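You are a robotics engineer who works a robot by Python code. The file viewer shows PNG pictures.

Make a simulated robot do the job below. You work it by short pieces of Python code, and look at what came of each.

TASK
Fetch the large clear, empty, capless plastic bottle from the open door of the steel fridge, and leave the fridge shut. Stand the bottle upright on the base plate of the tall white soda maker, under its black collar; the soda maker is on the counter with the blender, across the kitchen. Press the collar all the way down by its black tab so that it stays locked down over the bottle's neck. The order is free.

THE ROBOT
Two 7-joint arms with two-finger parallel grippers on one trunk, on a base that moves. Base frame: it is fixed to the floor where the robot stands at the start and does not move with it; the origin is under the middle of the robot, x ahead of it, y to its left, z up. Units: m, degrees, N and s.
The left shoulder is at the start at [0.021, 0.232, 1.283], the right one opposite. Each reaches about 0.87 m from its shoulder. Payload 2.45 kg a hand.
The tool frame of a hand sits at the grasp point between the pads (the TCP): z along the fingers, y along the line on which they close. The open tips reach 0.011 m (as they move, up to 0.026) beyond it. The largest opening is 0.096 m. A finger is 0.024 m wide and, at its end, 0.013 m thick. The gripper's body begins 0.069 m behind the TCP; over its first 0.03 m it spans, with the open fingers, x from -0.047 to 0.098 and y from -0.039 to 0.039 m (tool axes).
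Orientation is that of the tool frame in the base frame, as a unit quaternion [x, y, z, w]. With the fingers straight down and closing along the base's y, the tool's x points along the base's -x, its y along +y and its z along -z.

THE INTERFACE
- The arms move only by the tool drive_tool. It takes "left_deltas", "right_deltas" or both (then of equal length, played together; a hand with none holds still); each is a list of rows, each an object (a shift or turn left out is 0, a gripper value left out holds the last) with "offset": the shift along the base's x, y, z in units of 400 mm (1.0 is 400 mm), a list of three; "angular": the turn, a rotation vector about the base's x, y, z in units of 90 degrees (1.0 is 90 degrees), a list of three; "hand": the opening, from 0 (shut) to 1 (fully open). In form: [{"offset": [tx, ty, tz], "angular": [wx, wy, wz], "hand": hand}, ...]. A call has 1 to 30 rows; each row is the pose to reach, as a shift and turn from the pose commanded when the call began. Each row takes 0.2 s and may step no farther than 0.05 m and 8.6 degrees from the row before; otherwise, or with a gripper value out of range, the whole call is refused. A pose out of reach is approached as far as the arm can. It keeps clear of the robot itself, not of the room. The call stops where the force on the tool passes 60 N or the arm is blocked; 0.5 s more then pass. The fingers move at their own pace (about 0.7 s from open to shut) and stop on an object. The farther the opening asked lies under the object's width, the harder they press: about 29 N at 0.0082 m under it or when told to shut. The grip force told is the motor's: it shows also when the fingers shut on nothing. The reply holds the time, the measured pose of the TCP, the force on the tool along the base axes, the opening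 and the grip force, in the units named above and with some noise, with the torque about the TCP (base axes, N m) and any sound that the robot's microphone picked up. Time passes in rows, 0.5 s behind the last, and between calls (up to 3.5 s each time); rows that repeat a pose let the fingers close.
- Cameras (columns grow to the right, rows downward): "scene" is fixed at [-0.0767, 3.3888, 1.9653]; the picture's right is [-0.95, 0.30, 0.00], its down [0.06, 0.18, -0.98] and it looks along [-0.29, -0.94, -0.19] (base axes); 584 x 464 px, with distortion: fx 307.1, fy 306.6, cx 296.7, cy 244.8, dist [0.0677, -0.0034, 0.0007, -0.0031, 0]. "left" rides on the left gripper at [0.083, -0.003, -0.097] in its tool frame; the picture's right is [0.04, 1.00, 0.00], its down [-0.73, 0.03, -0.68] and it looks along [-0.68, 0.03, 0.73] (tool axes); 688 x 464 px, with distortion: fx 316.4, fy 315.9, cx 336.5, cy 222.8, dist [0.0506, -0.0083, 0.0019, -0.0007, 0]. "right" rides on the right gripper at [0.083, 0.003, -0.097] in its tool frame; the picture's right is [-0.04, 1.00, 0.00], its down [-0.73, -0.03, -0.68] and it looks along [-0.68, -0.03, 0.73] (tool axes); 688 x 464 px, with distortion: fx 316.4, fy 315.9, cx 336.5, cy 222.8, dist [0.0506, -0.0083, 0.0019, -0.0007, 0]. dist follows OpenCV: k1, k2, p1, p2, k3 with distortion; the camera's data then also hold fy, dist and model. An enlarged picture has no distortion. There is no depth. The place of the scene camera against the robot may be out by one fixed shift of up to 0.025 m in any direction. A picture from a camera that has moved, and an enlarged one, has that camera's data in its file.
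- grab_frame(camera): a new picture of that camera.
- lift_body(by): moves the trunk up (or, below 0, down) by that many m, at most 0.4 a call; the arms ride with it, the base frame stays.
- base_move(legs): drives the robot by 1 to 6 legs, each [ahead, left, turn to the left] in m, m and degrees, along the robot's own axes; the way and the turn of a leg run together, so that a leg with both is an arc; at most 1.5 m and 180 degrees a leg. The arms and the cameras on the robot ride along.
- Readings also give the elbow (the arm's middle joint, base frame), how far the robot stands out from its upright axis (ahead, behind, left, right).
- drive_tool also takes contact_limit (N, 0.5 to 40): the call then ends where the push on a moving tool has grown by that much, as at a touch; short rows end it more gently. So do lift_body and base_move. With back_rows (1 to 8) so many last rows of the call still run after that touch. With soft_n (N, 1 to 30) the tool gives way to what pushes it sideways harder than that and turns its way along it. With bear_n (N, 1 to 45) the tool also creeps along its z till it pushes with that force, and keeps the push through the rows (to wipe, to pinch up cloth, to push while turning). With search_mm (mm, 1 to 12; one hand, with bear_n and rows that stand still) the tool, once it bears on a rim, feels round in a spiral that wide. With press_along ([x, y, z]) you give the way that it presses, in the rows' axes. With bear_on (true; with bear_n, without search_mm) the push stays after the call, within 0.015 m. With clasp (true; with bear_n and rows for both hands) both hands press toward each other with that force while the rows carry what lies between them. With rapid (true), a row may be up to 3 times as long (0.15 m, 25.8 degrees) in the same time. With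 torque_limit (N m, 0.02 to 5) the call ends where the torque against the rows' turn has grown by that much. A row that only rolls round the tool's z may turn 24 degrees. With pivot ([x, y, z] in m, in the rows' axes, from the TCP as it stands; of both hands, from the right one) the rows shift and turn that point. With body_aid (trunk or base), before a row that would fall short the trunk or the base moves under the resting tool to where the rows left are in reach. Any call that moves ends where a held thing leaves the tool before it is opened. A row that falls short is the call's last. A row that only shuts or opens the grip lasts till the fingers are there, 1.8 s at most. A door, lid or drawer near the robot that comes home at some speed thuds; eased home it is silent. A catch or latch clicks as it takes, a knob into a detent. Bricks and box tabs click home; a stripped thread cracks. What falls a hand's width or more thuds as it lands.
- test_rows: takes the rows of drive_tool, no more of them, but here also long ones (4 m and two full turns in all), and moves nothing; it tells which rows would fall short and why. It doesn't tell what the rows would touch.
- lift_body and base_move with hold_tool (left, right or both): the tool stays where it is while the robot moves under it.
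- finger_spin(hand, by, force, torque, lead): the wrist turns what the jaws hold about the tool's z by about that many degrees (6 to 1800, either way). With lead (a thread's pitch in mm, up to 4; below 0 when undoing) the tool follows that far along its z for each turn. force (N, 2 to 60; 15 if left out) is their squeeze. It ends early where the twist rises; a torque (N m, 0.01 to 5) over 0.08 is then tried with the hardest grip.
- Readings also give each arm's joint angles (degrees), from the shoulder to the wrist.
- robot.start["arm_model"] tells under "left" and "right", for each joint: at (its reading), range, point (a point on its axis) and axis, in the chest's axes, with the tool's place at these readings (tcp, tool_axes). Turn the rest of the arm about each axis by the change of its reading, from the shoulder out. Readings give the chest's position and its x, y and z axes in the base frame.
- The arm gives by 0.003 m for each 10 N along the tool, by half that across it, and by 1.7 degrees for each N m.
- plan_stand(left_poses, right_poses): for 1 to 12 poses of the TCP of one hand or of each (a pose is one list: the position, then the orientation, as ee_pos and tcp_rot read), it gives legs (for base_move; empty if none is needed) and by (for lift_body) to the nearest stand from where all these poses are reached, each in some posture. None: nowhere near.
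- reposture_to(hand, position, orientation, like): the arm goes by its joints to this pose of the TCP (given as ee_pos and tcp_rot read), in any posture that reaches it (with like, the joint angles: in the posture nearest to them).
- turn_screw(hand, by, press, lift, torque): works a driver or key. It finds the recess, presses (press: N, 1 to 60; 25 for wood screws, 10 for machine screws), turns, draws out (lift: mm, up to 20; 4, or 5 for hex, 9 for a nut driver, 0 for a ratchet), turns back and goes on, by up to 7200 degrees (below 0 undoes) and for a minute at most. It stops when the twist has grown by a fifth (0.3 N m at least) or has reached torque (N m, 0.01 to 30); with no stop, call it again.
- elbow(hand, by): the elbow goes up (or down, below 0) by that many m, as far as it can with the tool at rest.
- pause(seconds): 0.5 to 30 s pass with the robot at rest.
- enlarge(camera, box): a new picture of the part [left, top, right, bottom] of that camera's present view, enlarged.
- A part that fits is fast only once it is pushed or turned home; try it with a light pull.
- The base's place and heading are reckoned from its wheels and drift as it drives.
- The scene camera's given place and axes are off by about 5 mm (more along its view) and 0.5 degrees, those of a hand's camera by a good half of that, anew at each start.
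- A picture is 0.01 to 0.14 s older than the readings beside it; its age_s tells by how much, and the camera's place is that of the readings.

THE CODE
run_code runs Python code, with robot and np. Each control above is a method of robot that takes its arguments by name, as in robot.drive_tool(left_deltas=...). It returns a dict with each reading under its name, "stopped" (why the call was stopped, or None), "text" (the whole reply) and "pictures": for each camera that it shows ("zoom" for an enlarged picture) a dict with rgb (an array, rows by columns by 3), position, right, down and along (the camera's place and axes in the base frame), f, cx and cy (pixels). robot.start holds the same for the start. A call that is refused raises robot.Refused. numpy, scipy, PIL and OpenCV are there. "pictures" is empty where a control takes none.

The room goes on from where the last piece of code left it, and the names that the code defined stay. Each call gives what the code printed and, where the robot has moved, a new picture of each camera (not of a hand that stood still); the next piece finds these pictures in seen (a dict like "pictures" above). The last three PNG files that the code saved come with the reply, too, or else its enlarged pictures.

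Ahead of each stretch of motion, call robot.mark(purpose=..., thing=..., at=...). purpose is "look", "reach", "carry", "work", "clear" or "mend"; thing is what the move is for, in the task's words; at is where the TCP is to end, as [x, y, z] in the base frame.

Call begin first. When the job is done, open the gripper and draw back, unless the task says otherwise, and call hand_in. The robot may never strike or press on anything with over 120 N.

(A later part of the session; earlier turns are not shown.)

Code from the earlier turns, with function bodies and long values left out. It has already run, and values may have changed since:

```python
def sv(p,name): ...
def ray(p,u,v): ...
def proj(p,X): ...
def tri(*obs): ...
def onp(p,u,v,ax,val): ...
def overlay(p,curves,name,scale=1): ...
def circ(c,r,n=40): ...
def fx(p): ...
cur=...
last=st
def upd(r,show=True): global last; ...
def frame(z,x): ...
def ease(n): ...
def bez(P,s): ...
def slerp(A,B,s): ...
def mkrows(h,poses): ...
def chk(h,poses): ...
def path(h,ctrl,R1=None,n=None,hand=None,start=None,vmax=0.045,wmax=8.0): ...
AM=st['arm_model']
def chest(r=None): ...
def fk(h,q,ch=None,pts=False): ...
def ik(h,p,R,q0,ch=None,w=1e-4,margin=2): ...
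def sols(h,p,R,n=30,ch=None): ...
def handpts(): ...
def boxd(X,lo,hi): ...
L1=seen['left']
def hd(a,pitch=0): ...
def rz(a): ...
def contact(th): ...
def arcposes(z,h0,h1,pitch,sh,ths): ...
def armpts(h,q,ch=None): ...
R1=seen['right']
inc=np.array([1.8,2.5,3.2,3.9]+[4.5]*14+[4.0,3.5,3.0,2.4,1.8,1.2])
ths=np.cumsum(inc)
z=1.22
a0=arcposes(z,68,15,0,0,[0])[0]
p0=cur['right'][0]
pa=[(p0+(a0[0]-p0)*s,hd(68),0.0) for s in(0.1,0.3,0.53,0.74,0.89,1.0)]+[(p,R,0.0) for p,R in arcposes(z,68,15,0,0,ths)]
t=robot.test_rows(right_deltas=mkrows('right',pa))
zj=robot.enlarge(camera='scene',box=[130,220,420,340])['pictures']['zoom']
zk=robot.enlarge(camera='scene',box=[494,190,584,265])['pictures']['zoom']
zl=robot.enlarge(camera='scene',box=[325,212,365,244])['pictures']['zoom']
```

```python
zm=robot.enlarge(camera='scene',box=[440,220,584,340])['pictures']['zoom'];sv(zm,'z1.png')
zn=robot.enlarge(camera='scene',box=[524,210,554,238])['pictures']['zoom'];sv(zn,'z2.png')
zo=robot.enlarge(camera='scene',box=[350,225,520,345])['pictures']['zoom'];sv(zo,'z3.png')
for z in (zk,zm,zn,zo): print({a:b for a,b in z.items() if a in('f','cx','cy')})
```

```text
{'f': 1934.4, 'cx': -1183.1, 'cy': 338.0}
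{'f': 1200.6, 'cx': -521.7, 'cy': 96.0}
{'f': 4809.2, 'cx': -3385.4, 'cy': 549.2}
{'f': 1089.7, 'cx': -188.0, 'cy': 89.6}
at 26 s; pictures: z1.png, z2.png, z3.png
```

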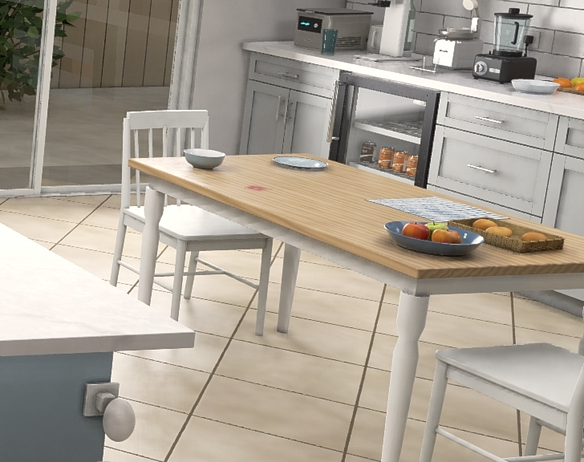

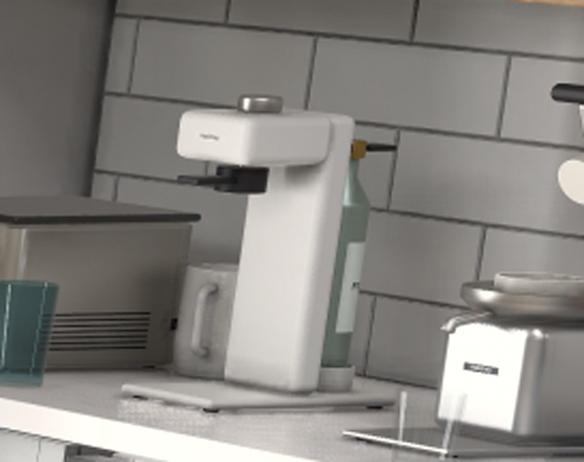

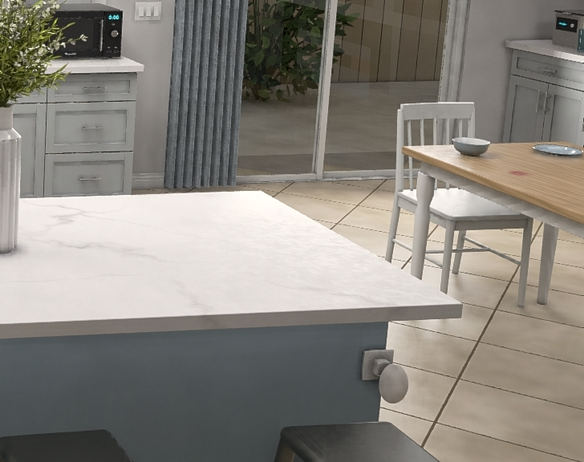

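```python
ang=np.radians(-11.6);EX=np.array([np.cos(ang),np.sin(ang)]);EY=np.array([-np.sin(ang),np.cos(ang)])
def room(p): return np.array([p[:2]@EX,p[:2]@EY]).round(2)
def show(n,p,u,v,z):
    X=onp(fx(p),u,v,2,z);print(n,X.round(2),room(X))
for n,(u,v) in dict(leg_fl=(143,312),leg_fr=(282,332),ch1=(113,286),ch2=(173,345),ch3=(259,335),ch4=(187,298),cab=(520,297),cab2=(584,312),door1=(5,197),door2=(122,193)).items(): show(n,zm,u,v,0)
for zt in(0.75,):
  for n,(u,v) in dict(t_fl=(128,159),t_nl=(420,270),t_fr=(298,153),t_r=(584,238)).items(): show(n,zm,u,v,zt)
for zc_ in(0.90,0.92,0.94):
  print(zc_)
  for n,(u,v) in dict(c_far=(243,44),c_near=(584,113)).items(): show(n,zm,u,v,zc_)
  for n,(u,v) in dict(plate_fl=(125,395),plate_fr=(210,412),plate_br=(385,408)).items(): show(n,zn,u,v,zc_)
  for n,(u,v) in dict(isl_nl=(201,305),isl_fl=(220,229)).items(): show(n,zj,u,v,zc_)
  for n,(u,v) in dict(isl_nr=(462,305),isl_fr=(262,191),fc=(142,64)).items(): show(n,zo,u,v,zc_)
for n,(u,v) in dict(wall=(150,188),curt=(200,190),door=(320,180),door2=(392,178)).items(): show(n,zo,u,v,0)
for n,(u,v) in dict(dw1=(172,243),cabs=(30,318),corner=(130,243)).items(): show(n,zj,u,v,0)
print('island base corner',onp(R1,105,330,2,0),room(onp(R1,105,330,2,0)),onp(L1,610,417,2,0),room(onp(L1,610,417,2,0)))
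print('dishwasher from L1',[room(onp(L1,u,v,2,0)) for u,v in((538,108),(606,115))])
print('robot',room(np.array(last['robot x, y, heading'])))
print('stove handle',room(onp(seen['left'],566,140,2,0.77)), room(onp(seen['left'],574,70,2,0.92)))
```

```text
leg_fl [-4.44 -0.59 -0.  ] [-4.24 -1.47]
leg_fr [-4.82 -0.23  0.  ] [-4.68 -1.19]
ch1 [-4.58 -0.9   0.  ] [-4.31 -1.8 ]
ch2 [-4.26 -0.25 -0.  ] [-4.12 -1.1 ]
ch3 [-4.7  -0.23 -0.  ] [-4.56 -1.17]
ch4 [-4.78 -0.67  0.  ] [-4.55 -1.61]
cab [-6.27 -0.22  0.  ] [-6.09 -1.47]
cab2 [-6.33  0.    0.  ] [-6.2  -1.27]
door1 [-5.18 -2.32  0.  ] [-4.61 -3.32]
door2 [-5.93 -2.18  0.  ] [-5.37 -3.33]
t_fl [-4.16 -0.49  0.75] [-3.98 -1.32]
t_nl [-3.89  0.89  0.75] [-3.99  0.09]
t_fr [-4.95 -0.36  0.75] [-4.77 -1.34]
t_r [-4.74  0.82  0.75] [-4.81 -0.15]
0.9
c_far [-6.62 -2.08  0.9 ] [-6.07 -3.37]
c_near [-6.24 -0.08  0.9 ] [-6.09 -1.33]
plate_fl [-6.77 -1.5   0.9 ] [-6.32 -2.83]
plate_fr [-6.73 -1.36  0.9 ] [-6.32 -2.69]
plate_br [-7.   -1.31  0.9 ] [-6.59 -2.69]
isl_nl [-0.29  0.92  0.9 ] [-0.47  0.84]
isl_fl [-0.5 -0.1  0.9] [-0.47 -0.2 ]
isl_nr [-2.47  1.36  0.9 ] [-2.69  0.84]
isl_fr [-2.69  0.34  0.9 ] [-2.7 -0.2]
fc [-3.82 -2.06  0.9 ] [-3.32 -2.79]
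0.92
c_far [-6.5  -1.98  0.92] [-5.97 -3.25]
c_near [-6.12 -0.02  0.92] [-6.   -1.25]
plate_fl [-6.64 -1.41  0.92] [-6.22 -2.72]
plate_fr [-6.61 -1.27  0.92] [-6.22 -2.58]
plate_br [-6.87 -1.23  0.92] [-6.48 -2.58]
isl_nl [-0.29  0.96  0.92] [-0.47  0.89]
isl_fl [-0.49 -0.04  0.92] [-0.47 -0.14]
isl_nr [-2.43  1.4   0.92] [-2.66  0.88]
isl_fr [-2.64  0.4   0.92] [-2.67 -0.14]
fc [-3.75 -1.96  0.92] [-3.28 -2.68]
0.94
c_far [-6.38 -1.88  0.94] [-5.87 -3.12]
c_near [-6.01  0.05  0.94] [-5.9  -1.16]
plate_fl [-6.52 -1.32  0.94] [-6.12 -2.61]
plate_fr [-6.49 -1.19  0.94] [-6.12 -2.47]
plate_br [-6.74 -1.14  0.94] [-6.38 -2.47]
isl_nl [-0.28  1.01  0.94] [-0.48  0.93]
isl_fl [-0.48  0.02  0.94] [-0.48 -0.07]
isl_nr [-2.38  1.44  0.94] [-2.62  0.93]
isl_fr [-2.59  0.46  0.94] [-2.63 -0.07]
fc [-3.68 -1.86  0.94] [-3.23 -2.56]
wall [-4.2  -2.46  0.  ] [-3.62 -3.26]
curt [-4.49 -2.33  0.  ] [-3.93 -3.18]
door [-5.4  -2.29  0.  ] [-4.83 -3.33]
door2 [-5.89 -2.19 -0.  ] [-5.33 -3.33]
dw1 [-0.33 -2.69  0.  ] [ 0.22 -2.7 ]
cabs [ 0.74 -1.28  0.  ] [ 0.98 -1.1 ]
corner [ 0.06 -2.81  0.  ] [ 0.63 -2.74]
island base corner [-0.343   0.7725  0.    ] [-0.49  0.69] [-0.4856  0.1095  0.    ] [-0.5   0.01]
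dishwasher from L1 [array([-0.94, -2.75]), array([-1.51, -2.74])]
robot [0.02 0.24]
stove handle [ 0.82 -0.03] [ 0.89 -0.01]
at 26 s; pictures: none, as the robot has not moved
```

```python
def rb(p):
    x,y,h=last['robot x, y, heading'];return np.r_[np.array([x,y])+rz(h)@np.array(p[:2]),p[2]]
def rh(a,pitch=0): return hd(a+last['robot x, y, heading'][2],pitch)
tg=rb((0.48,-0.17,1.33))
pa=path('right',[cur['right'][0]+[-0.12,-0.05,0.02],tg],rh(8),vmax=0.046)
print(chk('right',pa),robot.test_rows(right_deltas=mkrows('right',pa))['text'])
for tgt,a in(((0.62,0.2,1.08),0),((0.72,0.2,1.08),0),((0.7,0.1,1.08),-15)):
    pl=path('left',[rb(tgt)],rh(a),n=10)
    print(tgt,robot.test_rows(left_deltas=mkrows('left',pl))['text'])
```

```text
(13, np.float64(0.0431), np.float64(1.18)) right hand would fall short: row 13 (row 13: joint 4 at its end (1 is at the shoulder); short by 0.029 m and 1.0 degrees; the last pose is in reach with the trunk moved by -0.05 m; with body_aid the robot looks for a place from which the rows are in reach)
(0.62, 0.2, 1.08) left hand would fall short: row 1, 2, 3, 4, 5, 6, 7, 8, 9, 10 (row 1: joint 3, 7 at its end (1 is at the shoulder); short by 0.012 m and 1.0 degrees; another posture of the arm reaches the last pose; with body_aid the robot looks for a place from which the rows are in reach)
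(0.72, 0.2, 1.08) left hand would fall short: row 1, 2, 3, 4, 5, 6, 7, 8, 9, 10 (row 1: joint 3, 7 at its end (1 is at the shoulder); short by 0.018 m and 1.0 degrees; another posture of the arm reaches the last pose; with body_aid the robot looks for a place from which the rows are in reach)
(0.7, 0.1, 1.08) left hand would fall short: row 1, 2, 3, 4, 5, 6, 7, 8, 9, 10 (row 1: joint 3, 7 at its end (1 is at the shoulder); short by 0.02 m and 0.0 degrees; another posture of the arm reaches the last pose; with body_aid the robot looks for a place from which the rows are in reach)
at 26 s; pictures: scene
```

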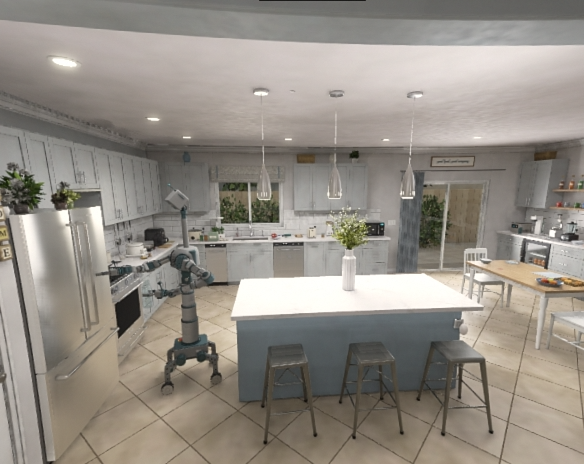

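```python
def selfmotion(h,q,sgn,steps=40,st_=6):
    p,R=fk(h,q);out=[];prev=None;rg=np.array(AM[h]['range'])
    for i in range(steps):
        J=np.zeros((6,7))
        for k in range(7):
            d=np.zeros(7);d[k]=0.01;pp,RR=fk(h,q+d);p_,R_=fk(h,q)
            J[:,k]=np.r_[pp-p_,0.2*(RR*R_.inv()).as_rotvec()]/0.01
        n=np.linalg.svd(J)[2][-1]
        if prev is None:
            dz=fk(h,q+n,pts=True)[2][3][2]-fk(h,q,pts=True)[2][3][2]
            n*=np.sign(dz)*sgn
        elif n@prev<0:n=-n
        prev=n
        q,e=ik(h,p,R,q+n*st_,w=1e-3,margin=0.1)
        out.append((q.copy(),fk(h,q,pts=True)[2][3],e))
    return out
for q,el,e in selfmotion('left',np.array(last['left_joint angles']),-1,steps=30,st_=12): print(q.round(0),(el-rb((0,0,0))).round(2),round(e,4))
```

```text
[ 108.  135. -146.  136.   32.   19. -164.] [-0.19  0.49  1.19] 0.0
[ 110.  137. -146.  136.   23.   18. -156.] [-0.2   0.48  1.18] 0.0
[ 112.  139. -146.  136.   15.   17. -148.] [-0.2   0.47  1.17] 0.0
[ 114.  141. -146.  136.    6.   16. -140.] [-0.21  0.46  1.16] 0.0
[ 115.  142. -146.  136.   -2.   16. -132.] [-0.21  0.46  1.15] 0.0
[ 117.  144. -146.  136.  -11.   16. -124.] [-0.21  0.45  1.14] 0.0
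[ 118.  146. -145.  136.  -19.   17. -116.] [-0.21  0.44  1.13] 0.0
[ 119.  147. -145.  136.  -23.   17. -112.] [-0.22  0.43  1.13] 0.0
[ 119.  147. -145.  136.  -23.   17. -112.] [-0.22  0.43  1.13] 0.0
[ 119.  147. -145.  136.  -23.   17. -112.] [-0.22  0.43  1.13] 0.0
[ 119.  147. -145.  136.  -23.   17. -112.] [-0.22  0.43  1.13] 0.0
[ 119.  147. -145.  136.  -23.   17. -112.] [-0.22  0.43  1.13] 0.0
[ 119.  147. -145.  136.  -23.   17. -112.] [-0.22  0.43  1.13] 0.0
[ 119.  147. -145.  136.  -23.   17. -112.] [-0.22  0.43  1.13] 0.0
[ 119.  147. -145.  136.  -23.   17. -112.] [-0.22  0.43  1.13] 0.0
[ 119.  147. -145.  136.  -23.   17. -112.] [-0.22  0.43  1.13] 0.0
[ 119.  147. -145.  136.  -23.   17. -112.] [-0.22  0.43  1.13] 0.0
[ 119.  147. -145.  136.  -23.   17. -112.] [-0.22  0.43  1.13] 0.0
[ 119.  147. -145.  136.  -23.   17. -112.] [-0.22  0.43  1.13] 0.0
[ 119.  147. -145.  136.  -23.   17. -112.] [-0.22  0.43  1.13] 0.0
[ 119.  147. -145.  136.  -23.   17. -112.] [-0.22  0.43  1.13] 0.0
[ 119.  147. -145.  136.  -23.   17. -112.] [-0.22  0.43  1.13] 0.0
[ 119.  147. -145.  136.  -23.   17. -112.] [-0.22  0.43  1.13] 0.0
[ 119.  147. -145.  136.  -23.   17. -112.] [-0.22  0.43  1.13] 0.0
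[ 119.  147. -145.  136.  -23.   17. -112.] [-0.22  0.43  1.13] 0.0
[ 119.  147. -145.  136.  -23.   17. -112.] [-0.22  0.43  1.13] 0.0
[ 119.  147. -145.  136.  -23.   17. -112.] [-0.22  0.43  1.13] 0.0
[ 119.  147. -145.  136.  -23.   17. -112.] [-0.22  0.43  1.13] 0.0
[ 119.  147. -145.  136.  -23.   17. -112.] [-0.22  0.43  1.13] 0.0
[ 119.  147. -145.  136.  -23.   17. -112.] [-0.22  0.43  1.13] 0.0
at 26 s; pictures: none, as the robot has not moved
```

```python
tg=rb((0.52,-0.10,1.34))
pa=path('right',[cur['right'][0]+[-0.12,-0.05,0.02],tg],rh(14),vmax=0.046)
t=robot.test_rows(right_deltas=mkrows('right',pa))['text'];print(chk('right',pa),t)
def simlegs(legs,pose=None,n=6,verbose=True):
    x,y,h=pose if pose is not None else last['robot x, y, heading'];P=np.array([x,y])
    for a,l,t_ in legs:
        for i in range(60):
            P=P+rz(h+t_/120)@np.array([a,l])/60;h+=t_/60
            if verbose and (i+1)%(60//n)==0: print('   ',room(P),round(h+11.6,1))
        print('leg end',P.round(2),round(h,1),'room',room(P),round(h+11.6,1))
    return P,h
legs=[[0.05,-0.75,-25],[0.35,-0.85,-75],[0.7,-0.8,-74],[1.4,0,0]]
simlegs(legs,n=3)
if 'every row' in t:
    robot.mark(purpose='clear',thing='fridge door',at=list(map(float,tg)))
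    r=upd(robot.drive_tool(right_deltas=mkrows('right',pa)))
```

```text
(10, np.float64(0.0444), np.float64(0.79)) every row is in reach
    [ 0.07 -0.01] 3.9
    [ 0.09 -0.26] -4.5
    [ 0.06 -0.51] -12.8
leg end [-0.04 -0.51] -24.4 room [ 0.06 -0.51] -12.8
    [ 0.05 -0.81] -37.8
    [-0.09 -1.08] -62.8
    [-0.34 -1.26] -87.8
leg end [-0.58 -1.17] -99.4 room [-0.34 -1.26] -87.8
    [-0.64 -1.44] -112.5
    [-0.99 -1.48] -137.1
    [-1.32 -1.37] -161.8
leg end [-1.57 -1.08] -173.4 room [-1.32 -1.37] -161.8
    [-1.76 -1.52] -161.8
    [-2.21 -1.67] -161.8
    [-2.65 -1.81] -161.8
leg end [-2.96 -1.24] -173.4 room [-2.65 -1.81] -161.8
clock: 28.9
left_ee_pos: [0.3632, 0.6027, 1.0722]
left_tcp_rot: [0.696, -0.117, 0.699, 0.118]
left_wrist_force: [0.0, -0.3, -0.4]
left_torque: [0.02, -0.05, -0.02]
left_gripper_width: 0.0806
left_grasp_force: 23.2
left_joint angles: [105.6, 132.1, -145.3, 135.9, 39.9, 21.0, -171.4]
left_elbow: [-0.1179, 0.7249, 1.2033]
right_ee_pos: [0.5871, 0.1294, 1.3427]
right_tcp_rot: [0.702, 0.091, 0.701, -0.091]
right_wrist_force: [-0.3, 0.0, 0.3]
right_torque: [-0.02, -0.02, -0.02]
right_gripper_width: 0.0
right_grasp_force: 22.7
right_joint angles: [67.4, 40.4, -51.4, 135.8, 10.6, -78.1, -119.1]
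right_elbow: [0.3579, -0.2008, 1.1906]
right joints allow a turn about the tool's z of: [170.0, -130.0]
trunk travel left (down, up): [-0.449, 0.118]
robot x, y, heading: [0.0657, 0.2278, 0.6]
stands out: [0.541, 0.309, 0.577, 0.513]
chest position: [0.0735, 0.2323, 1.2828]
chest axes: [[0.9999, 0.0141, -0.0088], [-0.0141, 0.9999, -0.0013], [0.0088, 0.0014, 1.0]]
at 29 s; pictures: scene, right, left
```

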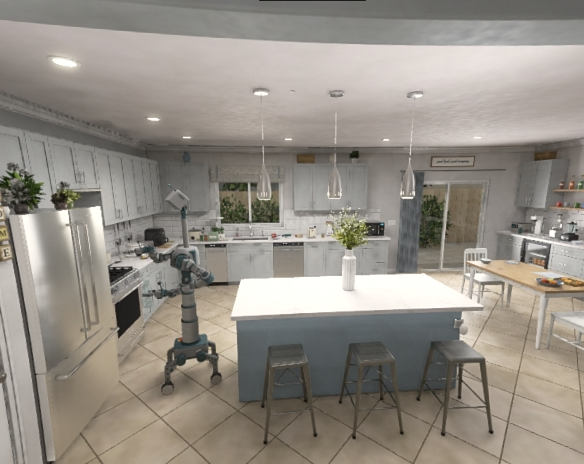

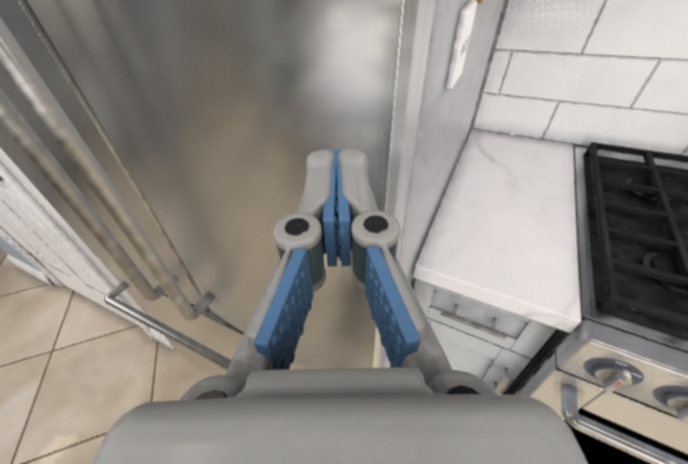

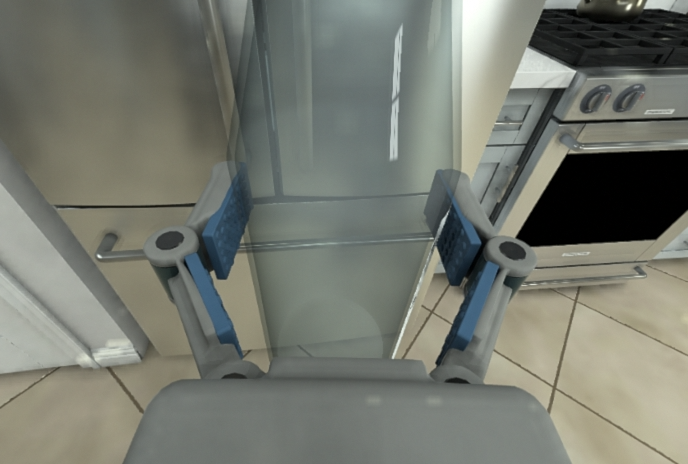

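```python
legs=[[0.04,-0.75,-25],[0.35,-0.85,-75],[0.7,-0.8,-74],[1.4,0,0]]
soda=np.r_[-6.25*EX-2.63*EY,1.07]
robot.mark(purpose='carry',thing='large clear plastic bottle',at=list(map(float,soda)))
r=upd(robot.base_move(legs=legs))
print(room(np.array(last['robot x, y, heading'])),last['robot x, y, heading'][2]+11.6)
```

```text
clock: 49.1
left_ee_pos: [-3.2443, -1.4529, 1.0713]
left_tcp_rot: [-0.119, -0.695, -0.12, 0.698]
left_wrist_force: [-0.5, 0.5, -2.5]
left_torque: [-0.04, -0.02, 0.01]
left_gripper_width: 0.0806
left_grasp_force: 22.5
left_joint angles: [105.5, 132.1, -145.3, 135.9, 39.8, 21.1, -171.4]
left_elbow: [-2.7627, -1.579, 1.2026]
right_ee_pos: [-3.4617, -0.9785, 1.3448]
right_tcp_rot: [-0.091, 0.702, -0.086, -0.701]
right_wrist_force: [0.2, -0.1, 0.4]
right_torque: [-0.02, -0.01, -0.01]
right_gripper_width: 0.0
right_grasp_force: 23.1
right_joint angles: [67.6, 40.3, -51.5, 135.8, 10.7, -78.4, -119.3]
right_elbow: [-3.2364, -0.6483, 1.1923]
trunk travel left (down, up): [-0.45, 0.117]
robot x, y, heading: [-2.949, -1.0814, -179.7]
stands out: [0.54, 0.31, 0.577, 0.513]
chest position: [-2.951, -1.0839, 1.282]
chest axes: [[-0.9999, -0.0071, -0.0083], [0.0071, -1.0, -0.0013], [-0.0083, -0.0014, 1.0]]
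cut short: leg 2, 3
[-2.67 -1.65] -168.1
at 49 s; pictures: scene, right, left
```

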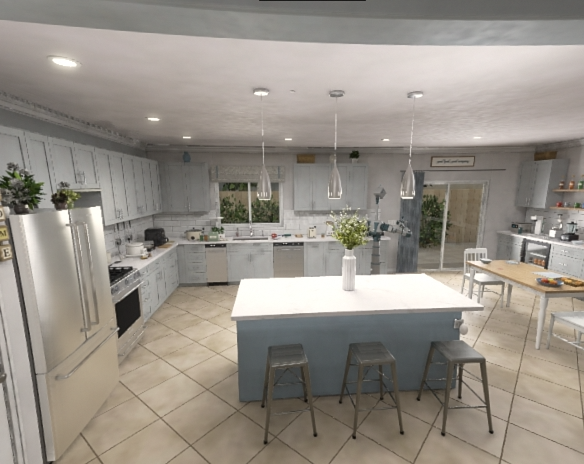

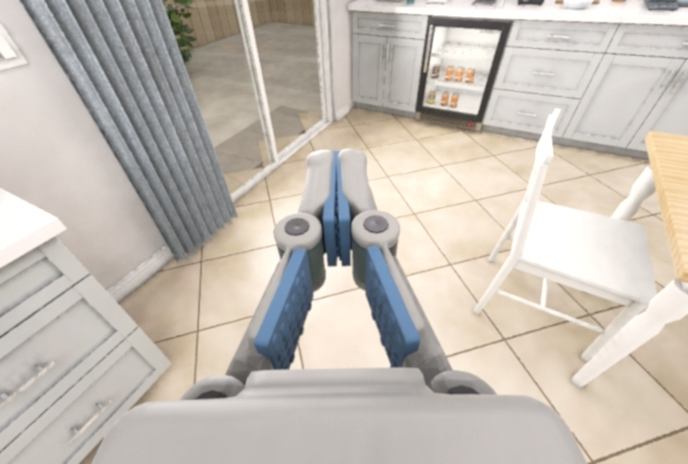

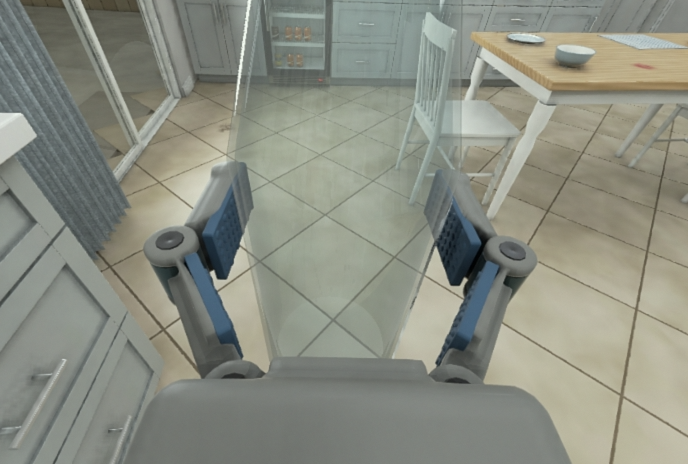

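```python
print(last['stopped'])
R2=seen['right'];L3=seen['left']
def sh2(n,p,u,v,z):
    X=onp(p,u,v,2,z);print(n,X.round(2),room(X))
for n,(u,v) in dict(ch1=(477,312),ch2=(491,262),tleg=(577,385),curt1=(236,216),curt2=(178,261),door=(333,123),cabL=(355,108),coolL=(415,119),coolR=(481,130),cabR=(646,160),farcab=(160,385)).items(): sh2('R '+n,R2,u,v,0)
sh2('R counter corner',R2,65,223,0.92)
for n,(u,v) in dict(ch1=(412,205),ch2=(398,169),tleg=(490,218),curt1=(129,208),coolL=(273,83),coolR=(329,85),cabL=(198,81),cabR=(515,87)).items(): sh2('L '+n,L3,u,v,0)
sh2('L counter corner',L3,24,114,0.92)
print('chair top',tri((R2,556,111),(L3,457,30)),tri((R2,553,153),(L3,457,30)))
print('counter corner',tri((R2,62,221),(L3,24,114)))
zp=robot.enlarge(camera='right',box=[330,0,560,140])['pictures']['zoom'];sv(zp,'z1.png')
zq=robot.enlarge(camera='scene',box=[350,185,440,280])['pictures']['zoom'];sv(zq,'z2.png')
```

```text
None
R ch1 [-4.37 -0.54  0.  ] [-4.17 -1.41]
R ch2 [-4.72 -0.44  0.  ] [-4.53 -1.38]
R tleg [-4.11 -0.18  0.  ] [-3.99 -1.  ]
R curt1 [-4.77 -2.07 -0.  ] [-4.25 -2.99]
R curt2 [-4.32 -2.22  0.  ] [-3.79 -3.04]
R door [-6.26 -1.78  0.  ] [-5.77 -3.  ]
R cabL [-6.65 -1.64  0.  ] [-6.18 -2.94]
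R coolL [-6.49 -0.99  0.  ] [-6.15 -2.28]
R coolR [-6.35 -0.39  0.  ] [-6.14 -1.66]
R cabR [-6.03  0.75  0.  ] [-6.06 -0.48]
R farcab [-3.7  -1.87  0.  ] [-3.25 -2.57]
R counter corner [-3.76 -1.74  0.92] [-3.33 -2.46]
L ch1 [-4.34 -0.55  0.  ] [-4.15 -1.41]
L ch2 [-4.71 -0.45  0.  ] [-4.53 -1.39]
L tleg [-4.11 -0.18  0.  ] [-3.99 -1.01]
L curt1 [-4.77 -2.05  0.  ] [-4.26 -2.97]
L coolL [-6.49 -0.94  0.  ] [-6.16 -2.22]
L coolR [-6.31 -0.4   0.  ] [-6.1  -1.66]
L cabL [-6.68 -1.63  0.  ] [-6.21 -2.94]
L cabR [-5.77  1.48  0.  ] [-5.95  0.29]
L counter corner [-3.77 -1.77  0.92] [-3.33 -2.49]
chair top (array([-4.4421, -0.5277,  0.9216]), [0.0674, 0.0674]) (array([-4.3775, -0.5374,  0.8797]), [0.0071, 0.0071])
counter corner (array([-3.7695, -1.7675,  0.915 ]), [0.0047, 0.0047])
at 49 s; pictures: z1.png, z2.png
```

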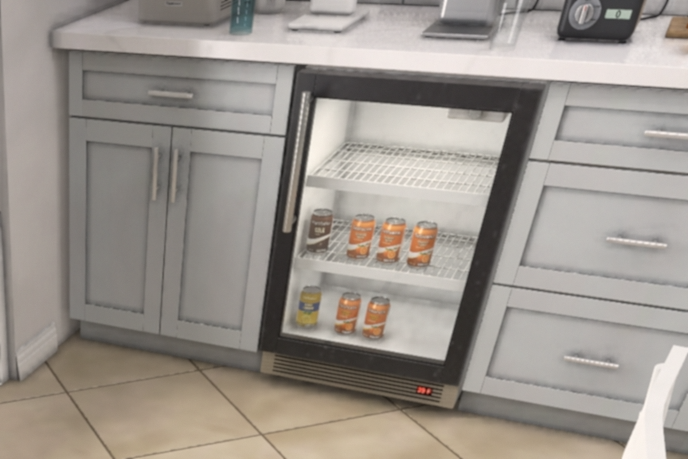

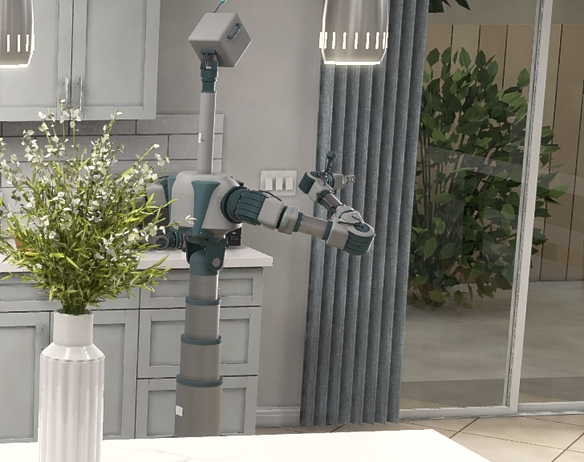

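```python
for n,(u,v) in dict(pl_fl=(289,26),pl_fr=(339,30),edge_l=(55,30),edge_r=(686,66),glass=(240,32)).items(): sh2(n,zp,u,v,0.92)
for n,(u,v) in dict(coolL=(262,375),coolR=(453,408),kick=(82,336)).items(): sh2(n,zp,u,v,0.0)
legs=[[1.3,0.22,2],[1.25,-0.02,-17]]
simlegs(legs,n=4)
```

```text
pl_fl [-6.67 -1.04  0.92] [-6.32 -2.36]
pl_fr [-6.61 -0.91  0.92] [-6.3  -2.22]
edge_l [-6.59 -1.69  0.92] [-6.12 -2.98]
edge_r [-6.2  -0.15  0.92] [-6.05 -1.39]
glass [-6.58 -1.17  0.92] [-6.21 -2.47]
coolL [-6.47 -0.98  0.  ] [-6.14 -2.26]
coolR [-6.34 -0.4   0.  ] [-6.13 -1.67]
kick [-6.67 -1.62  0.  ] [-6.21 -2.93]
    [-2.98 -1.77] -167.6
    [-3.28 -1.9 ] -167.1
    [-3.59 -2.03] -166.6
    [-3.89 -2.16] -166.1
leg end [-4.24 -1.33] -177.7 room [-3.89 -2.16] -166.1
    [-4.2  -2.22] -170.4
    [-4.51 -2.25] -174.6
    [-4.82 -2.26] -178.9
    [-5.13 -2.25] -183.1
leg end [-5.48 -1.18] -194.7 room [-5.13 -2.25] -183.1
at 49 s; pictures: none, as the robot has not moved
```

```python
legs=[[1.3,0.16,0],[1.42,-0.04,-14.4]]
simlegs(legs,n=2)
soda=np.r_[-6.38*EX-2.29*EY,1.07]
robot.mark(purpose='carry',thing='large clear plastic bottle',at=list(map(float,soda)))
r=upd(robot.base_move(legs=legs))
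print(room(np.array(last['robot x, y, heading'])),last['robot x, y, heading'][2]+11.6)
```

```text
[-3.29 -1.86] -168.1
    [-3.91 -2.08] -168.1
leg end [-4.25 -1.25] -179.7 room [-3.91 -2.08] -168.1
    [-4.62 -2.16] -175.3
    [-5.33 -2.15] -182.5
leg end [-5.65 -1.04] -194.1 room [-5.33 -2.15] -182.5
clock: 62.1
left_ee_pos: [-6.0176, -1.2517, 1.071]
left_tcp_rot: [-0.217, -0.671, -0.219, 0.674]
left_wrist_force: [-0.2, -1.0, -1.2]
left_torque: [-0.02, 0.02, -0.03]
left_gripper_width: 0.0806
left_grasp_force: 22.8
left_joint angles: [105.5, 132.1, -145.3, 135.9, 39.8, 21.2, -171.4]
left_elbow: [-5.5879, -1.5103, 1.2016]
right_ee_pos: [-6.0932, -0.7356, 1.3428]
right_tcp_rot: [0.011, 0.709, 0.015, -0.705]
right_wrist_force: [0.0, -0.3, -0.6]
right_torque: [0.01, 0.02, -0.01]
right_gripper_width: 0.0
right_grasp_force: 23.4
right_joint angles: [67.7, 40.3, -51.6, 135.8, 10.7, -78.4, -119.3]
right_elbow: [-5.7776, -0.4835, 1.1935]
trunk travel left (down, up): [-0.45, 0.117]
robot x, y, heading: [-5.6223, -0.9787, 164.0]
stands out: [0.543, 0.298, 0.577, 0.513]
chest position: [-5.6335, -0.9808, 1.2819]
chest axes: [[-0.9607, 0.2773, -0.0102], [-0.2773, -0.9608, -0.0014], [-0.0101, 0.0015, 0.9999]]
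[-5.31 -2.09] 175.6
at 62 s; pictures: scene, right, left
```

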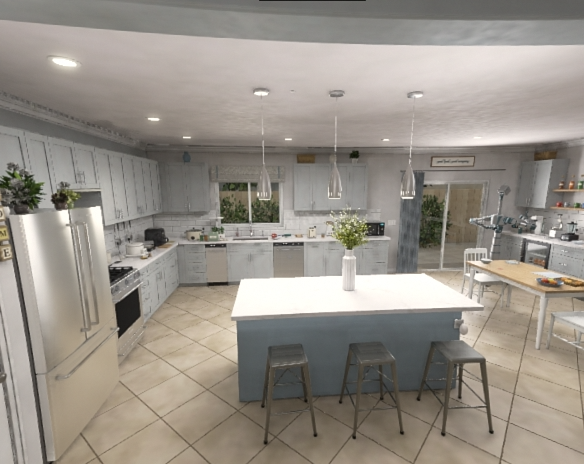

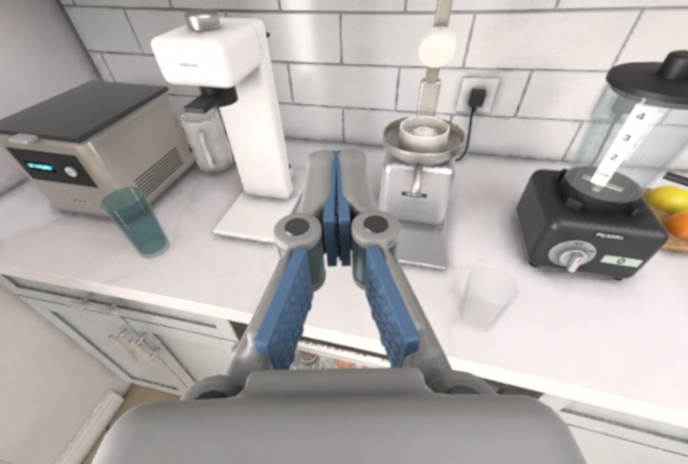

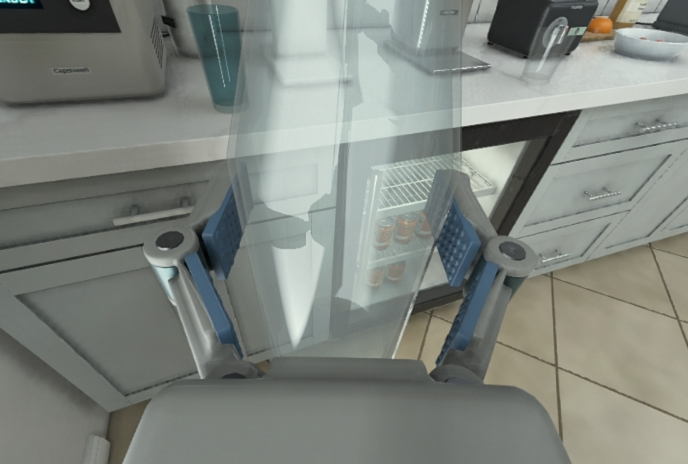

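```python
R3=seen['right'];L4=seen['left'];S4=seen['scene']
POSE=list(last['robot x, y, heading'])
def loc(X):
    X=np.asarray(X,float);return np.r_[rz(-POSE[2])@(X[:2]-POSE[:2]),X[2]].round(4)
def glo(X):
    X=np.asarray(X,float);return np.r_[rz(POSE[2])@X[:2]+POSE[:2],X[2]]
ra=robot.enlarge(camera='right',box=[130,0,310,130])['pictures']['zoom'];sv(ra,'z1.png')
rb_=robot.enlarge(camera='right',box=[170,140,330,260])['pictures']['zoom'];sv(rb_,'z2.png')
la=robot.enlarge(camera='left',box=[180,0,400,140])['pictures']['zoom'];sv(la,'z3.png')
print(loc(R3['position']),loc(L4['position']))
```

```text
[ 0.4272 -0.1307  1.4252] [0.2135 0.4081 1.1543]
at 62 s; pictures: z1.png, z2.png, z3.png
```

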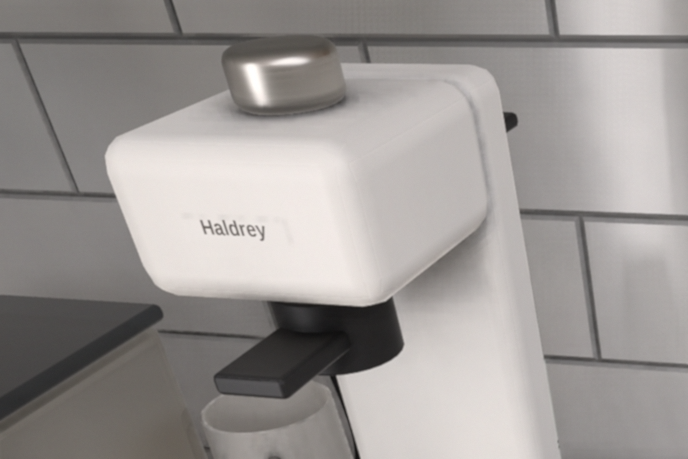

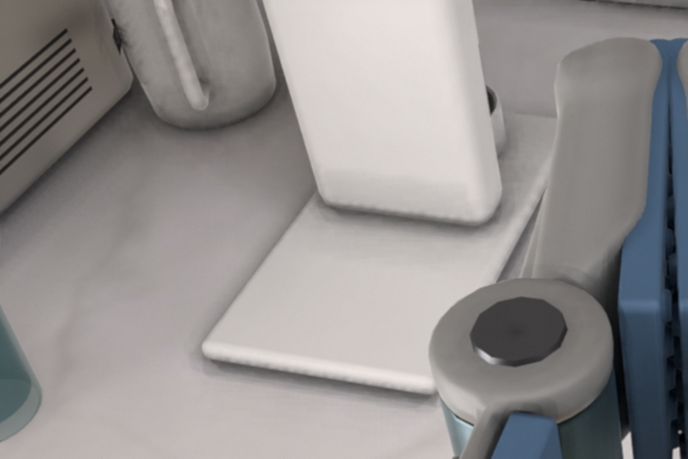

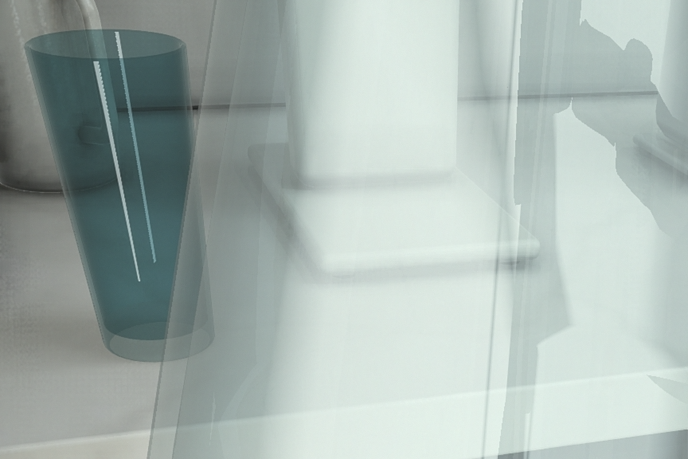

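```python
def T(n,*obs):
    X,e=tri(*obs);print(n,loc(X),e);return X
def Z(n,p,u,v,z):
    X=onp(p,u,v,2,z);print(n,loc(X));return X
pfl=T('plate FL',(rb_,204,348),(la,324,262))
T('col FL',(rb_,324,201),(la,298,182));T('col FR',(rb_,482,220),(la,455,172))
T('glass top',(R3,123,199),(la,106,45));T('glass bottom',(R3,153,246),(la,158,338))
T('juicer plate FR',(R3,447,267),(L4,490,65))
zp_=pfl[2]
Z('plate FR',la,540,245,zp_);Z('plate front mid',rb_,430,383,zp_);Z('plate left',rb_,316,196,zp_);Z('plate BR',rb_,558,118,zp_);Z('plate right',rb_,500,278,zp_)
for u,v in((0,262),(240,314),(450,358),(686,428)): Z('edge',R3,u,v,0.915)
for u,v in((0,160),(230,135),(600,84)): Z('edgeL',L4,u,v,0.915)
Z('clear glass',R3,478,315,0.915);Z('wall',R3,440,150,0.915)
sa=robot.enlarge(camera='scene',box=[510,208,556,246])['pictures']['zoom'];sv(sa,'z1.png')
```

```text
plate FL [0.8538 0.2754 0.9313] [0.0014, 0.0014]
col FL [0.9908 0.2616 0.9397] [0.0013, 0.0013]
col FR [0.9855 0.1463 0.9434] [0.0033, 0.0033]
glass top [0.7895 0.3838 1.0579] [0.0006, 0.0006]
glass bottom [0.7912 0.3862 0.9217] [0.0037, 0.0037]
juicer plate FR [ 0.8642 -0.2313  0.9246] [0.0013, 0.0013]
plate FR [0.8491 0.1306 0.9313]
plate front mid [0.8563 0.1334 0.9313]
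plate left [1.0062 0.2778 0.9313]
plate BR [1.1285 0.1436 0.9313]
plate right [0.951  0.1249 0.9313]
edge [0.695  0.6823 0.915 ]
edge [0.6838 0.1304 0.915 ]
edge [ 0.6865 -0.2349  0.915 ]
edge [ 0.667  -0.5266  0.915 ]
edgeL [0.6906 0.6723 0.915 ]
edgeL [0.6909 0.3982 0.915 ]
edgeL [ 0.7083 -0.4044  0.915 ]
clear glass [ 0.7756 -0.2833  0.915 ]
wall [ 1.338  -0.2148  0.915 ]
at 62 s; pictures: z1.png
```

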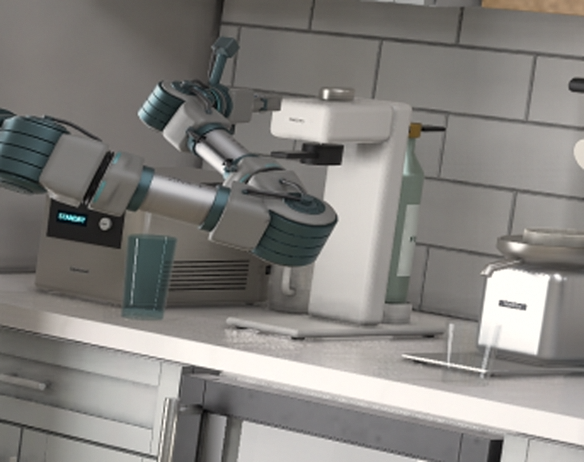

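```python
def lp(p):
    q=dict(p);M=np.eye(3);M[:2,:2]=rz(-POSE[2])
    q['position']=M@(np.array(p['position'])-np.r_[POSE[:2],0])
    for k in('right','down','along'): q[k]=M@np.array(p[k])
    return q
ral=lp(ra);rbl=lp(rb_);R3l=lp(R3);L4l=lp(L4);lal=lp(la)
for n,(u,v) in dict(tabtip=(249,379),tabtipbot=(252,395),tabroot=(312,333),button=(277,50),buttonbase=(290,97),logo=(233,230),headbot=(270,298),headtop=(222,147)).items():
    print(n,onp(ral,u,v,1,0.203))
rc=robot.enlarge(camera='right',box=[175,75,250,125])['pictures']['zoom'];sv(rc,'z1.png')
# scene view, tied to the plate's corners
for n,(u,v) in dict(pFL=(124,388),pFR=(203,399),tabtip=(186,180),tabbot=(186,185),collar_bot=(241,192),collar_top=(241,165),button=(260,97),headfront=(208,162)).items():
    o,d=ray(zn,u,v);print(n,d.round(5))
```

```text
tabtip [0.8401 0.203  1.2262]
tabtipbot [0.8386 0.203  1.2197]
tabroot [0.8931 0.203  1.2257]
button [0.9262 0.203  1.3325]
buttonbase [0.9264 0.203  1.315 ]
logo [0.8612 0.203  1.2806]
headbot [0.871  0.203  1.2495]
headtop [0.8708 0.203  1.3091]
pFL [-0.7998 -0.5864 -0.1284]
pFR [-0.8061 -0.5775 -0.1292]
tabtip [-0.8055 -0.5851 -0.0934]
tabbot [-0.8055 -0.585  -0.0942]
collar_bot [-0.8098 -0.5789 -0.0949]
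collar_top [-0.8099 -0.5796 -0.0904]
button [-0.8113 -0.5792 -0.0792]
headfront [-0.8073 -0.5832 -0.0902]
at 62 s; pictures: z1.png
```

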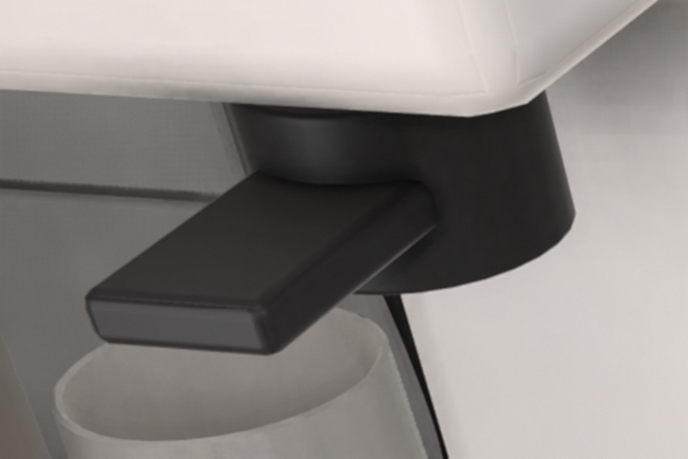

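```python
q0=np.array(last['left_joint angles'])
print('now',loc(cur['left'][0]),cur['left'][1].apply([1,0,0]))
qr=np.array(last['right_joint angles']);_,_,XR,LR=armpts('right',qr);RP=np.vstack([XR,LR])
tgt=glo((0.47,0.203,1.085));Rt=rh(0)
cands=[]
for seed in([0,30,-10,120,0,30,-90],[-10,45,-20,120,20,30,-110],[10,70,-50,120,40,40,-130],[60,90,-100,120,50,40,-150],[90,80,-130,120,60,50,-160]):
    q1,e=ik('left',tgt,Rt,seed,w=1e-3);print(q1.round(0),round(e,4),'elbow',loc(fk('left',q1,pts=True)[2][3]).round(2))
    for s in np.linspace(0,1,6):
        p,R,X,L=armpts('left',q0+(q1-q0)*s)
        print('   ',loc(p).round(3),'tilt',round(np.degrees(np.arccos(R.apply([1,0,0])[2])),0),'to right',round(min(np.linalg.norm(RP-x,axis=1).min() for x in X),2))
    qq=q1
    for P_,pt in(((0.55,0.203,1.075),0),((0.676,0.203,1.06),0),((0.55,0.203,1.06),0),((0.50,0.203,1.16),12),((0.53,0.203,1.27),25),((0.58,0.203,1.245),25),((0.58,0.203,1.18),25)):
        qq,e=ik('left',glo(P_),rh(0,pt),qq,w=3e-3);print('      ->',qq.round(0),round(e,4))
```

```text
now [0.3047 0.3714 1.071 ] [ 0.0032 -0.004   1.    ]
[  -7.   22.  -19.  135.  -33.  -42. -135.] 0.0 elbow [0.01 0.35 0.96]
    [0.302 0.369 1.074] tilt 0.0 to right 0.46
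    [0.338 0.328 1.054] tilt 28.0 to right 0.43
    [0.377 0.221 1.036] tilt 39.0 to right 0.34
    [0.403 0.097 1.06 ] tilt 34.0 to right 0.24
    [0.444 0.07  1.114] tilt 20.0 to right 0.19
    [0.47  0.203 1.085] tilt 0.0 to right 0.26
      -> [   5.   20.  -20.  121.  -30.  -39. -134.] 0.0
      -> [  22.   14.  -21.   94.  -30.  -29. -132.] 0.0
      -> [   3.   19.  -19.  119.  -32.  -36. -134.] 0.0
      -> [  15.   24.  -20.  140.   -8.  -74. -148.] 0.0001
      -> [  46.   18.  -17.  132.   11. -107. -155.] 0.0001
      -> [  44.   18.  -18.  123.    9.  -97. -156.] 0.0
      -> [  34.   19.  -19.  123.    6.  -88. -154.] 0.0
[  -9.   17.  -16.  135.  -30.  -39. -142.] 0.0 elbow [0.   0.33 0.95]
    [0.302 0.369 1.074] tilt 0.0 to right 0.46
    [0.34  0.321 1.057] tilt 28.0 to right 0.43
    [0.377 0.203 1.042] tilt 39.0 to right 0.32
    [0.398 0.075 1.073] tilt 34.0 to right 0.23
    [0.442 0.057 1.13 ] tilt 21.0 to right 0.18
    [0.47  0.203 1.085] tilt 0.0 to right 0.26
      -> [   3.   16.  -16.  121.  -27.  -37. -141.] 0.0
      -> [  21.   11.  -17.   94.  -27.  -27. -140.] 0.0
      -> [   2.   14.  -16.  119.  -29.  -34. -141.] 0.0
      -> [  13.   19.  -17.  140.   -8.  -74. -154.] 0.0001
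      -> [  44.   13.  -14.  132.    8. -108. -160.] 0.0001
      -> [  43.   13.  -15.  123.    6.  -97. -160.] 0.0
      -> [  33.   15.  -15.  123.    4.  -88. -159.] 0.0
[  -9.   16.  -15.  135.  -29.  -39. -143.] 0.0 elbow [0.   0.32 0.95]
    [0.302 0.369 1.074] tilt 0.0 to right 0.46
    [0.341 0.32  1.058] tilt 28.0 to right 0.43
    [0.377 0.2   1.043] tilt 39.0 to right 0.32
    [0.397 0.072 1.076] tilt 34.0 to right 0.23
    [0.441 0.055 1.133] tilt 21.0 to right 0.18
    [0.47  0.203 1.085] tilt 0.0 to right 0.26
      -> [   3.   15.  -16.  121.  -26.  -36. -143.] 0.0
      -> [  21.   10.  -16.   94.  -26.  -27. -141.] 0.0
      -> [   2.   14.  -15.  119.  -28.  -33. -142.] 0.0
      -> [  13.   18.  -16.  140.   -8.  -73. -154.] 0.0001
      -> [  44.   13.  -13.  132.    7. -108. -161.] 0.0001
      -> [  43.   13.  -14.  123.    6.  -97. -161.] 0.0
      -> [  33.   14.  -15.  123.    3.  -88. -160.] 0.0
[  -6.   26.  -22.  135.  -36.  -45. -129.] 0.0 elbow [0.02 0.38 0.97]
    [0.302 0.369 1.074] tilt 0.0 to right 0.46
    [0.336 0.333 1.051] tilt 28.0 to right 0.43
    [0.377 0.236 1.031] tilt 40.0 to right 0.35
    [0.407 0.118 1.05 ] tilt 35.0 to right 0.26
    [0.446 0.083 1.101] tilt 20.0 to right 0.2
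    [0.47  0.203 1.085] tilt 0.0 to right 0.26
      -> [   6.   24.  -23.  121.  -32.  -41. -129.] 0.0
      -> [  24.   17.  -24.   94.  -32.  -31. -127.] 0.0
      -> [   5.   22.  -22.  119.  -34.  -39. -128.] 0.0
      -> [  17.   28.  -23.  140.   -8.  -75. -143.] 0.0001
      -> [  47.   21.  -19.  132.   13. -106. -151.] 0.0001
      -> [  45.   21.  -20.  123.   11.  -96. -152.] 0.0
      -> [  36.   23.  -22.  123.    7.  -87. -150.] 0.0
[  -9.   18.  -16.  135.  -31.  -40. -141.] 0.0 elbow [0.   0.33 0.95]
    [0.302 0.369 1.074] tilt 0.0 to right 0.46
    [0.34  0.322 1.056] tilt 28.0 to right 0.43
    [0.377 0.206 1.041] tilt 39.0 to right 0.32
    [0.399 0.079 1.071] tilt 34.0 to right 0.23
    [0.442 0.059 1.128] tilt 21.0 to right 0.18
    [0.47  0.203 1.085] tilt 0.0 to right 0.26
      -> [   4.   16.  -17.  121.  -27.  -37. -140.] 0.0
      -> [  21.   12.  -17.   94.  -27.  -27. -138.] 0.0
      -> [   2.   15.  -16.  119.  -29.  -34. -140.] 0.0
      -> [  13.   20.  -17.  140.   -8.  -74. -153.] 0.0001
      -> [  45.   14.  -14.  132.    8. -108. -159.] 0.0001
      -> [  43.   14.  -15.  123.    7.  -97. -160.] 0.0
      -> [  33.   16.  -16.  123.    4.  -88. -158.] 0.0
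at 62 s; pictures: none, as the robot has not moved
```

```python
tgt=glo((0.53,0.203,1.085))
qa,e=ik('left',tgt,Rt,[0,20,-20,120,-30,-40,-135],w=1e-3)
for q1,el,e in selfmotion('left',qa,+1,steps=14,st_=16):
    tl=0;dev=0;zmin=9;xmax=0
    for s in np.linspace(0,1,21):
        p,R=fk('left',q0+(q1-q0)*s);tl=max(tl,np.degrees(np.arccos(R.apply([1,0,0])[2])))
        a=cur['left'][0];d=(tgt-a)/np.linalg.norm(tgt-a);dev=max(dev,np.linalg.norm(np.cross(p-a,d)));zmin=min(zmin,p[2]);xmax=max(xmax,loc(p+R.apply([0.12,0,0.04]))[0],loc(p+R.apply([-0.125,0,0.04]))[0])
    print(q1.round(0),loc(el).round(2),round(e,4),'tilt',round(tl),'dev',round(dev,3),'zmin',round(zmin,3),'xmax',round(xmax,2))
```

```text
[   6.   28.  -26.  125.  -33.  -46. -125.] [0.08 0.38 0.98] 0.0 tilt 41 dev 0.097 zmin 1.038 xmax 0.57
[  11.   35.  -33.  125.  -36.  -51. -116.] [0.1  0.42 1.  ] 0.0 tilt 42 dev 0.068 zmin 1.028 xmax 0.57
[  17.   41.  -42.  125.  -37.  -56. -107.] [0.13 0.45 1.03] 0.0 tilt 42 dev 0.059 zmin 1.02 xmax 0.57
[  24.   46.  -51.  125.  -38.  -61. -100.] [0.15 0.47 1.06] 0.0 tilt 43 dev 0.072 zmin 1.012 xmax 0.57
[ 33.  50. -62. 125. -37. -65. -93.] [0.17 0.48 1.09] 0.0 tilt 43 dev 0.084 zmin 1.005 xmax 0.57
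[ 42.  53. -72. 125. -37. -69. -88.] [0.19 0.49 1.12] 0.0 tilt 43 dev 0.095 zmin 0.997 xmax 0.58
[ 51.  54. -83. 125. -36. -73. -82.] [0.21 0.49 1.14] 0.0 tilt 43 dev 0.104 zmin 0.99 xmax 0.58
[ 61.  54. -95. 125. -35. -76. -77.] [0.22 0.49 1.17] 0.0 tilt 43 dev 0.112 zmin 0.982 xmax 0.58
[  70.   53. -106.  125.  -33.  -80.  -72.] [0.24 0.49 1.2 ] 0.0 tilt 43 dev 0.118 zmin 0.974 xmax 0.58
[  79.   51. -117.  125.  -31.  -83.  -66.] [0.26 0.48 1.22] 0.0 tilt 43 dev 0.124 zmin 0.966 xmax 0.59
[  88.   47. -127.  125.  -28.  -87.  -60.] [0.28 0.47 1.25] 0.0 tilt 44 dev 0.129 zmin 0.957 xmax 0.59
[  96.   42. -137.  125.  -25.  -90.  -53.] [0.3  0.45 1.28] 0.0 tilt 46 dev 0.135 zmin 0.948 xmax 0.59
[ 102.   36. -146.  125.  -21.  -93.  -45.] [0.31 0.42 1.32] 0.0 tilt 48 dev 0.141 zmin 0.939 xmax 0.59
[ 103.   35. -147.  125.  -21.  -94.  -44.] [0.32 0.42 1.32] 0.0 tilt 49 dev 0.142 zmin 0.937 xmax 0.59
at 62 s; pictures: none, as the robot has not moved
```

```python
robot.mark(purpose='carry',thing='large clear plastic bottle',at=list(map(float,glo((0.926,0.203,1.058)))))
r=upd(robot.reposture_to(hand='left',position=list(map(float,tgt)),orientation=list(map(float,Rt.as_quat())),like=[17,41,-42,125,-37,-56,-107]))
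L5=robot.grab_frame(camera='left')['pictures']['left'];sv(L5,'z1.png')
if r['stopped'] is None and abs(r['left_gripper_width']-0.0806)<0.002 and np.linalg.norm(cur['left'][0]-tgt)<0.01:
    r=upd(robot.base_move(legs=[[0.18,0,0]]))
```

```text
Traceback (most recent call last):
  File "code40", line 3, in <module>
    r=upd(robot.reposture_to(hand='left',position=list(map(float,tgt)),orientation=list(map(float,Rt.as_quat())),like=[17,41,-42,125,-37,-56,-107]))
          ~~~~~~~~~~~~~~~~~~^^^^^^^^^^^^^^^^^^^^^^^^^^^^^^^^^^^^^^^^^^^^^^^^^^^^^^^^^^^^^^^^^^^^^^^^^^^^^^^^^^^^^^^^^^^^^^^^^^^^^^^^^^^^^^^^^^^^^^^
Refused: -6.1877230820781595 is not a number from -5 to 5
at 62 s; pictures: none, as the robot has not moved
```

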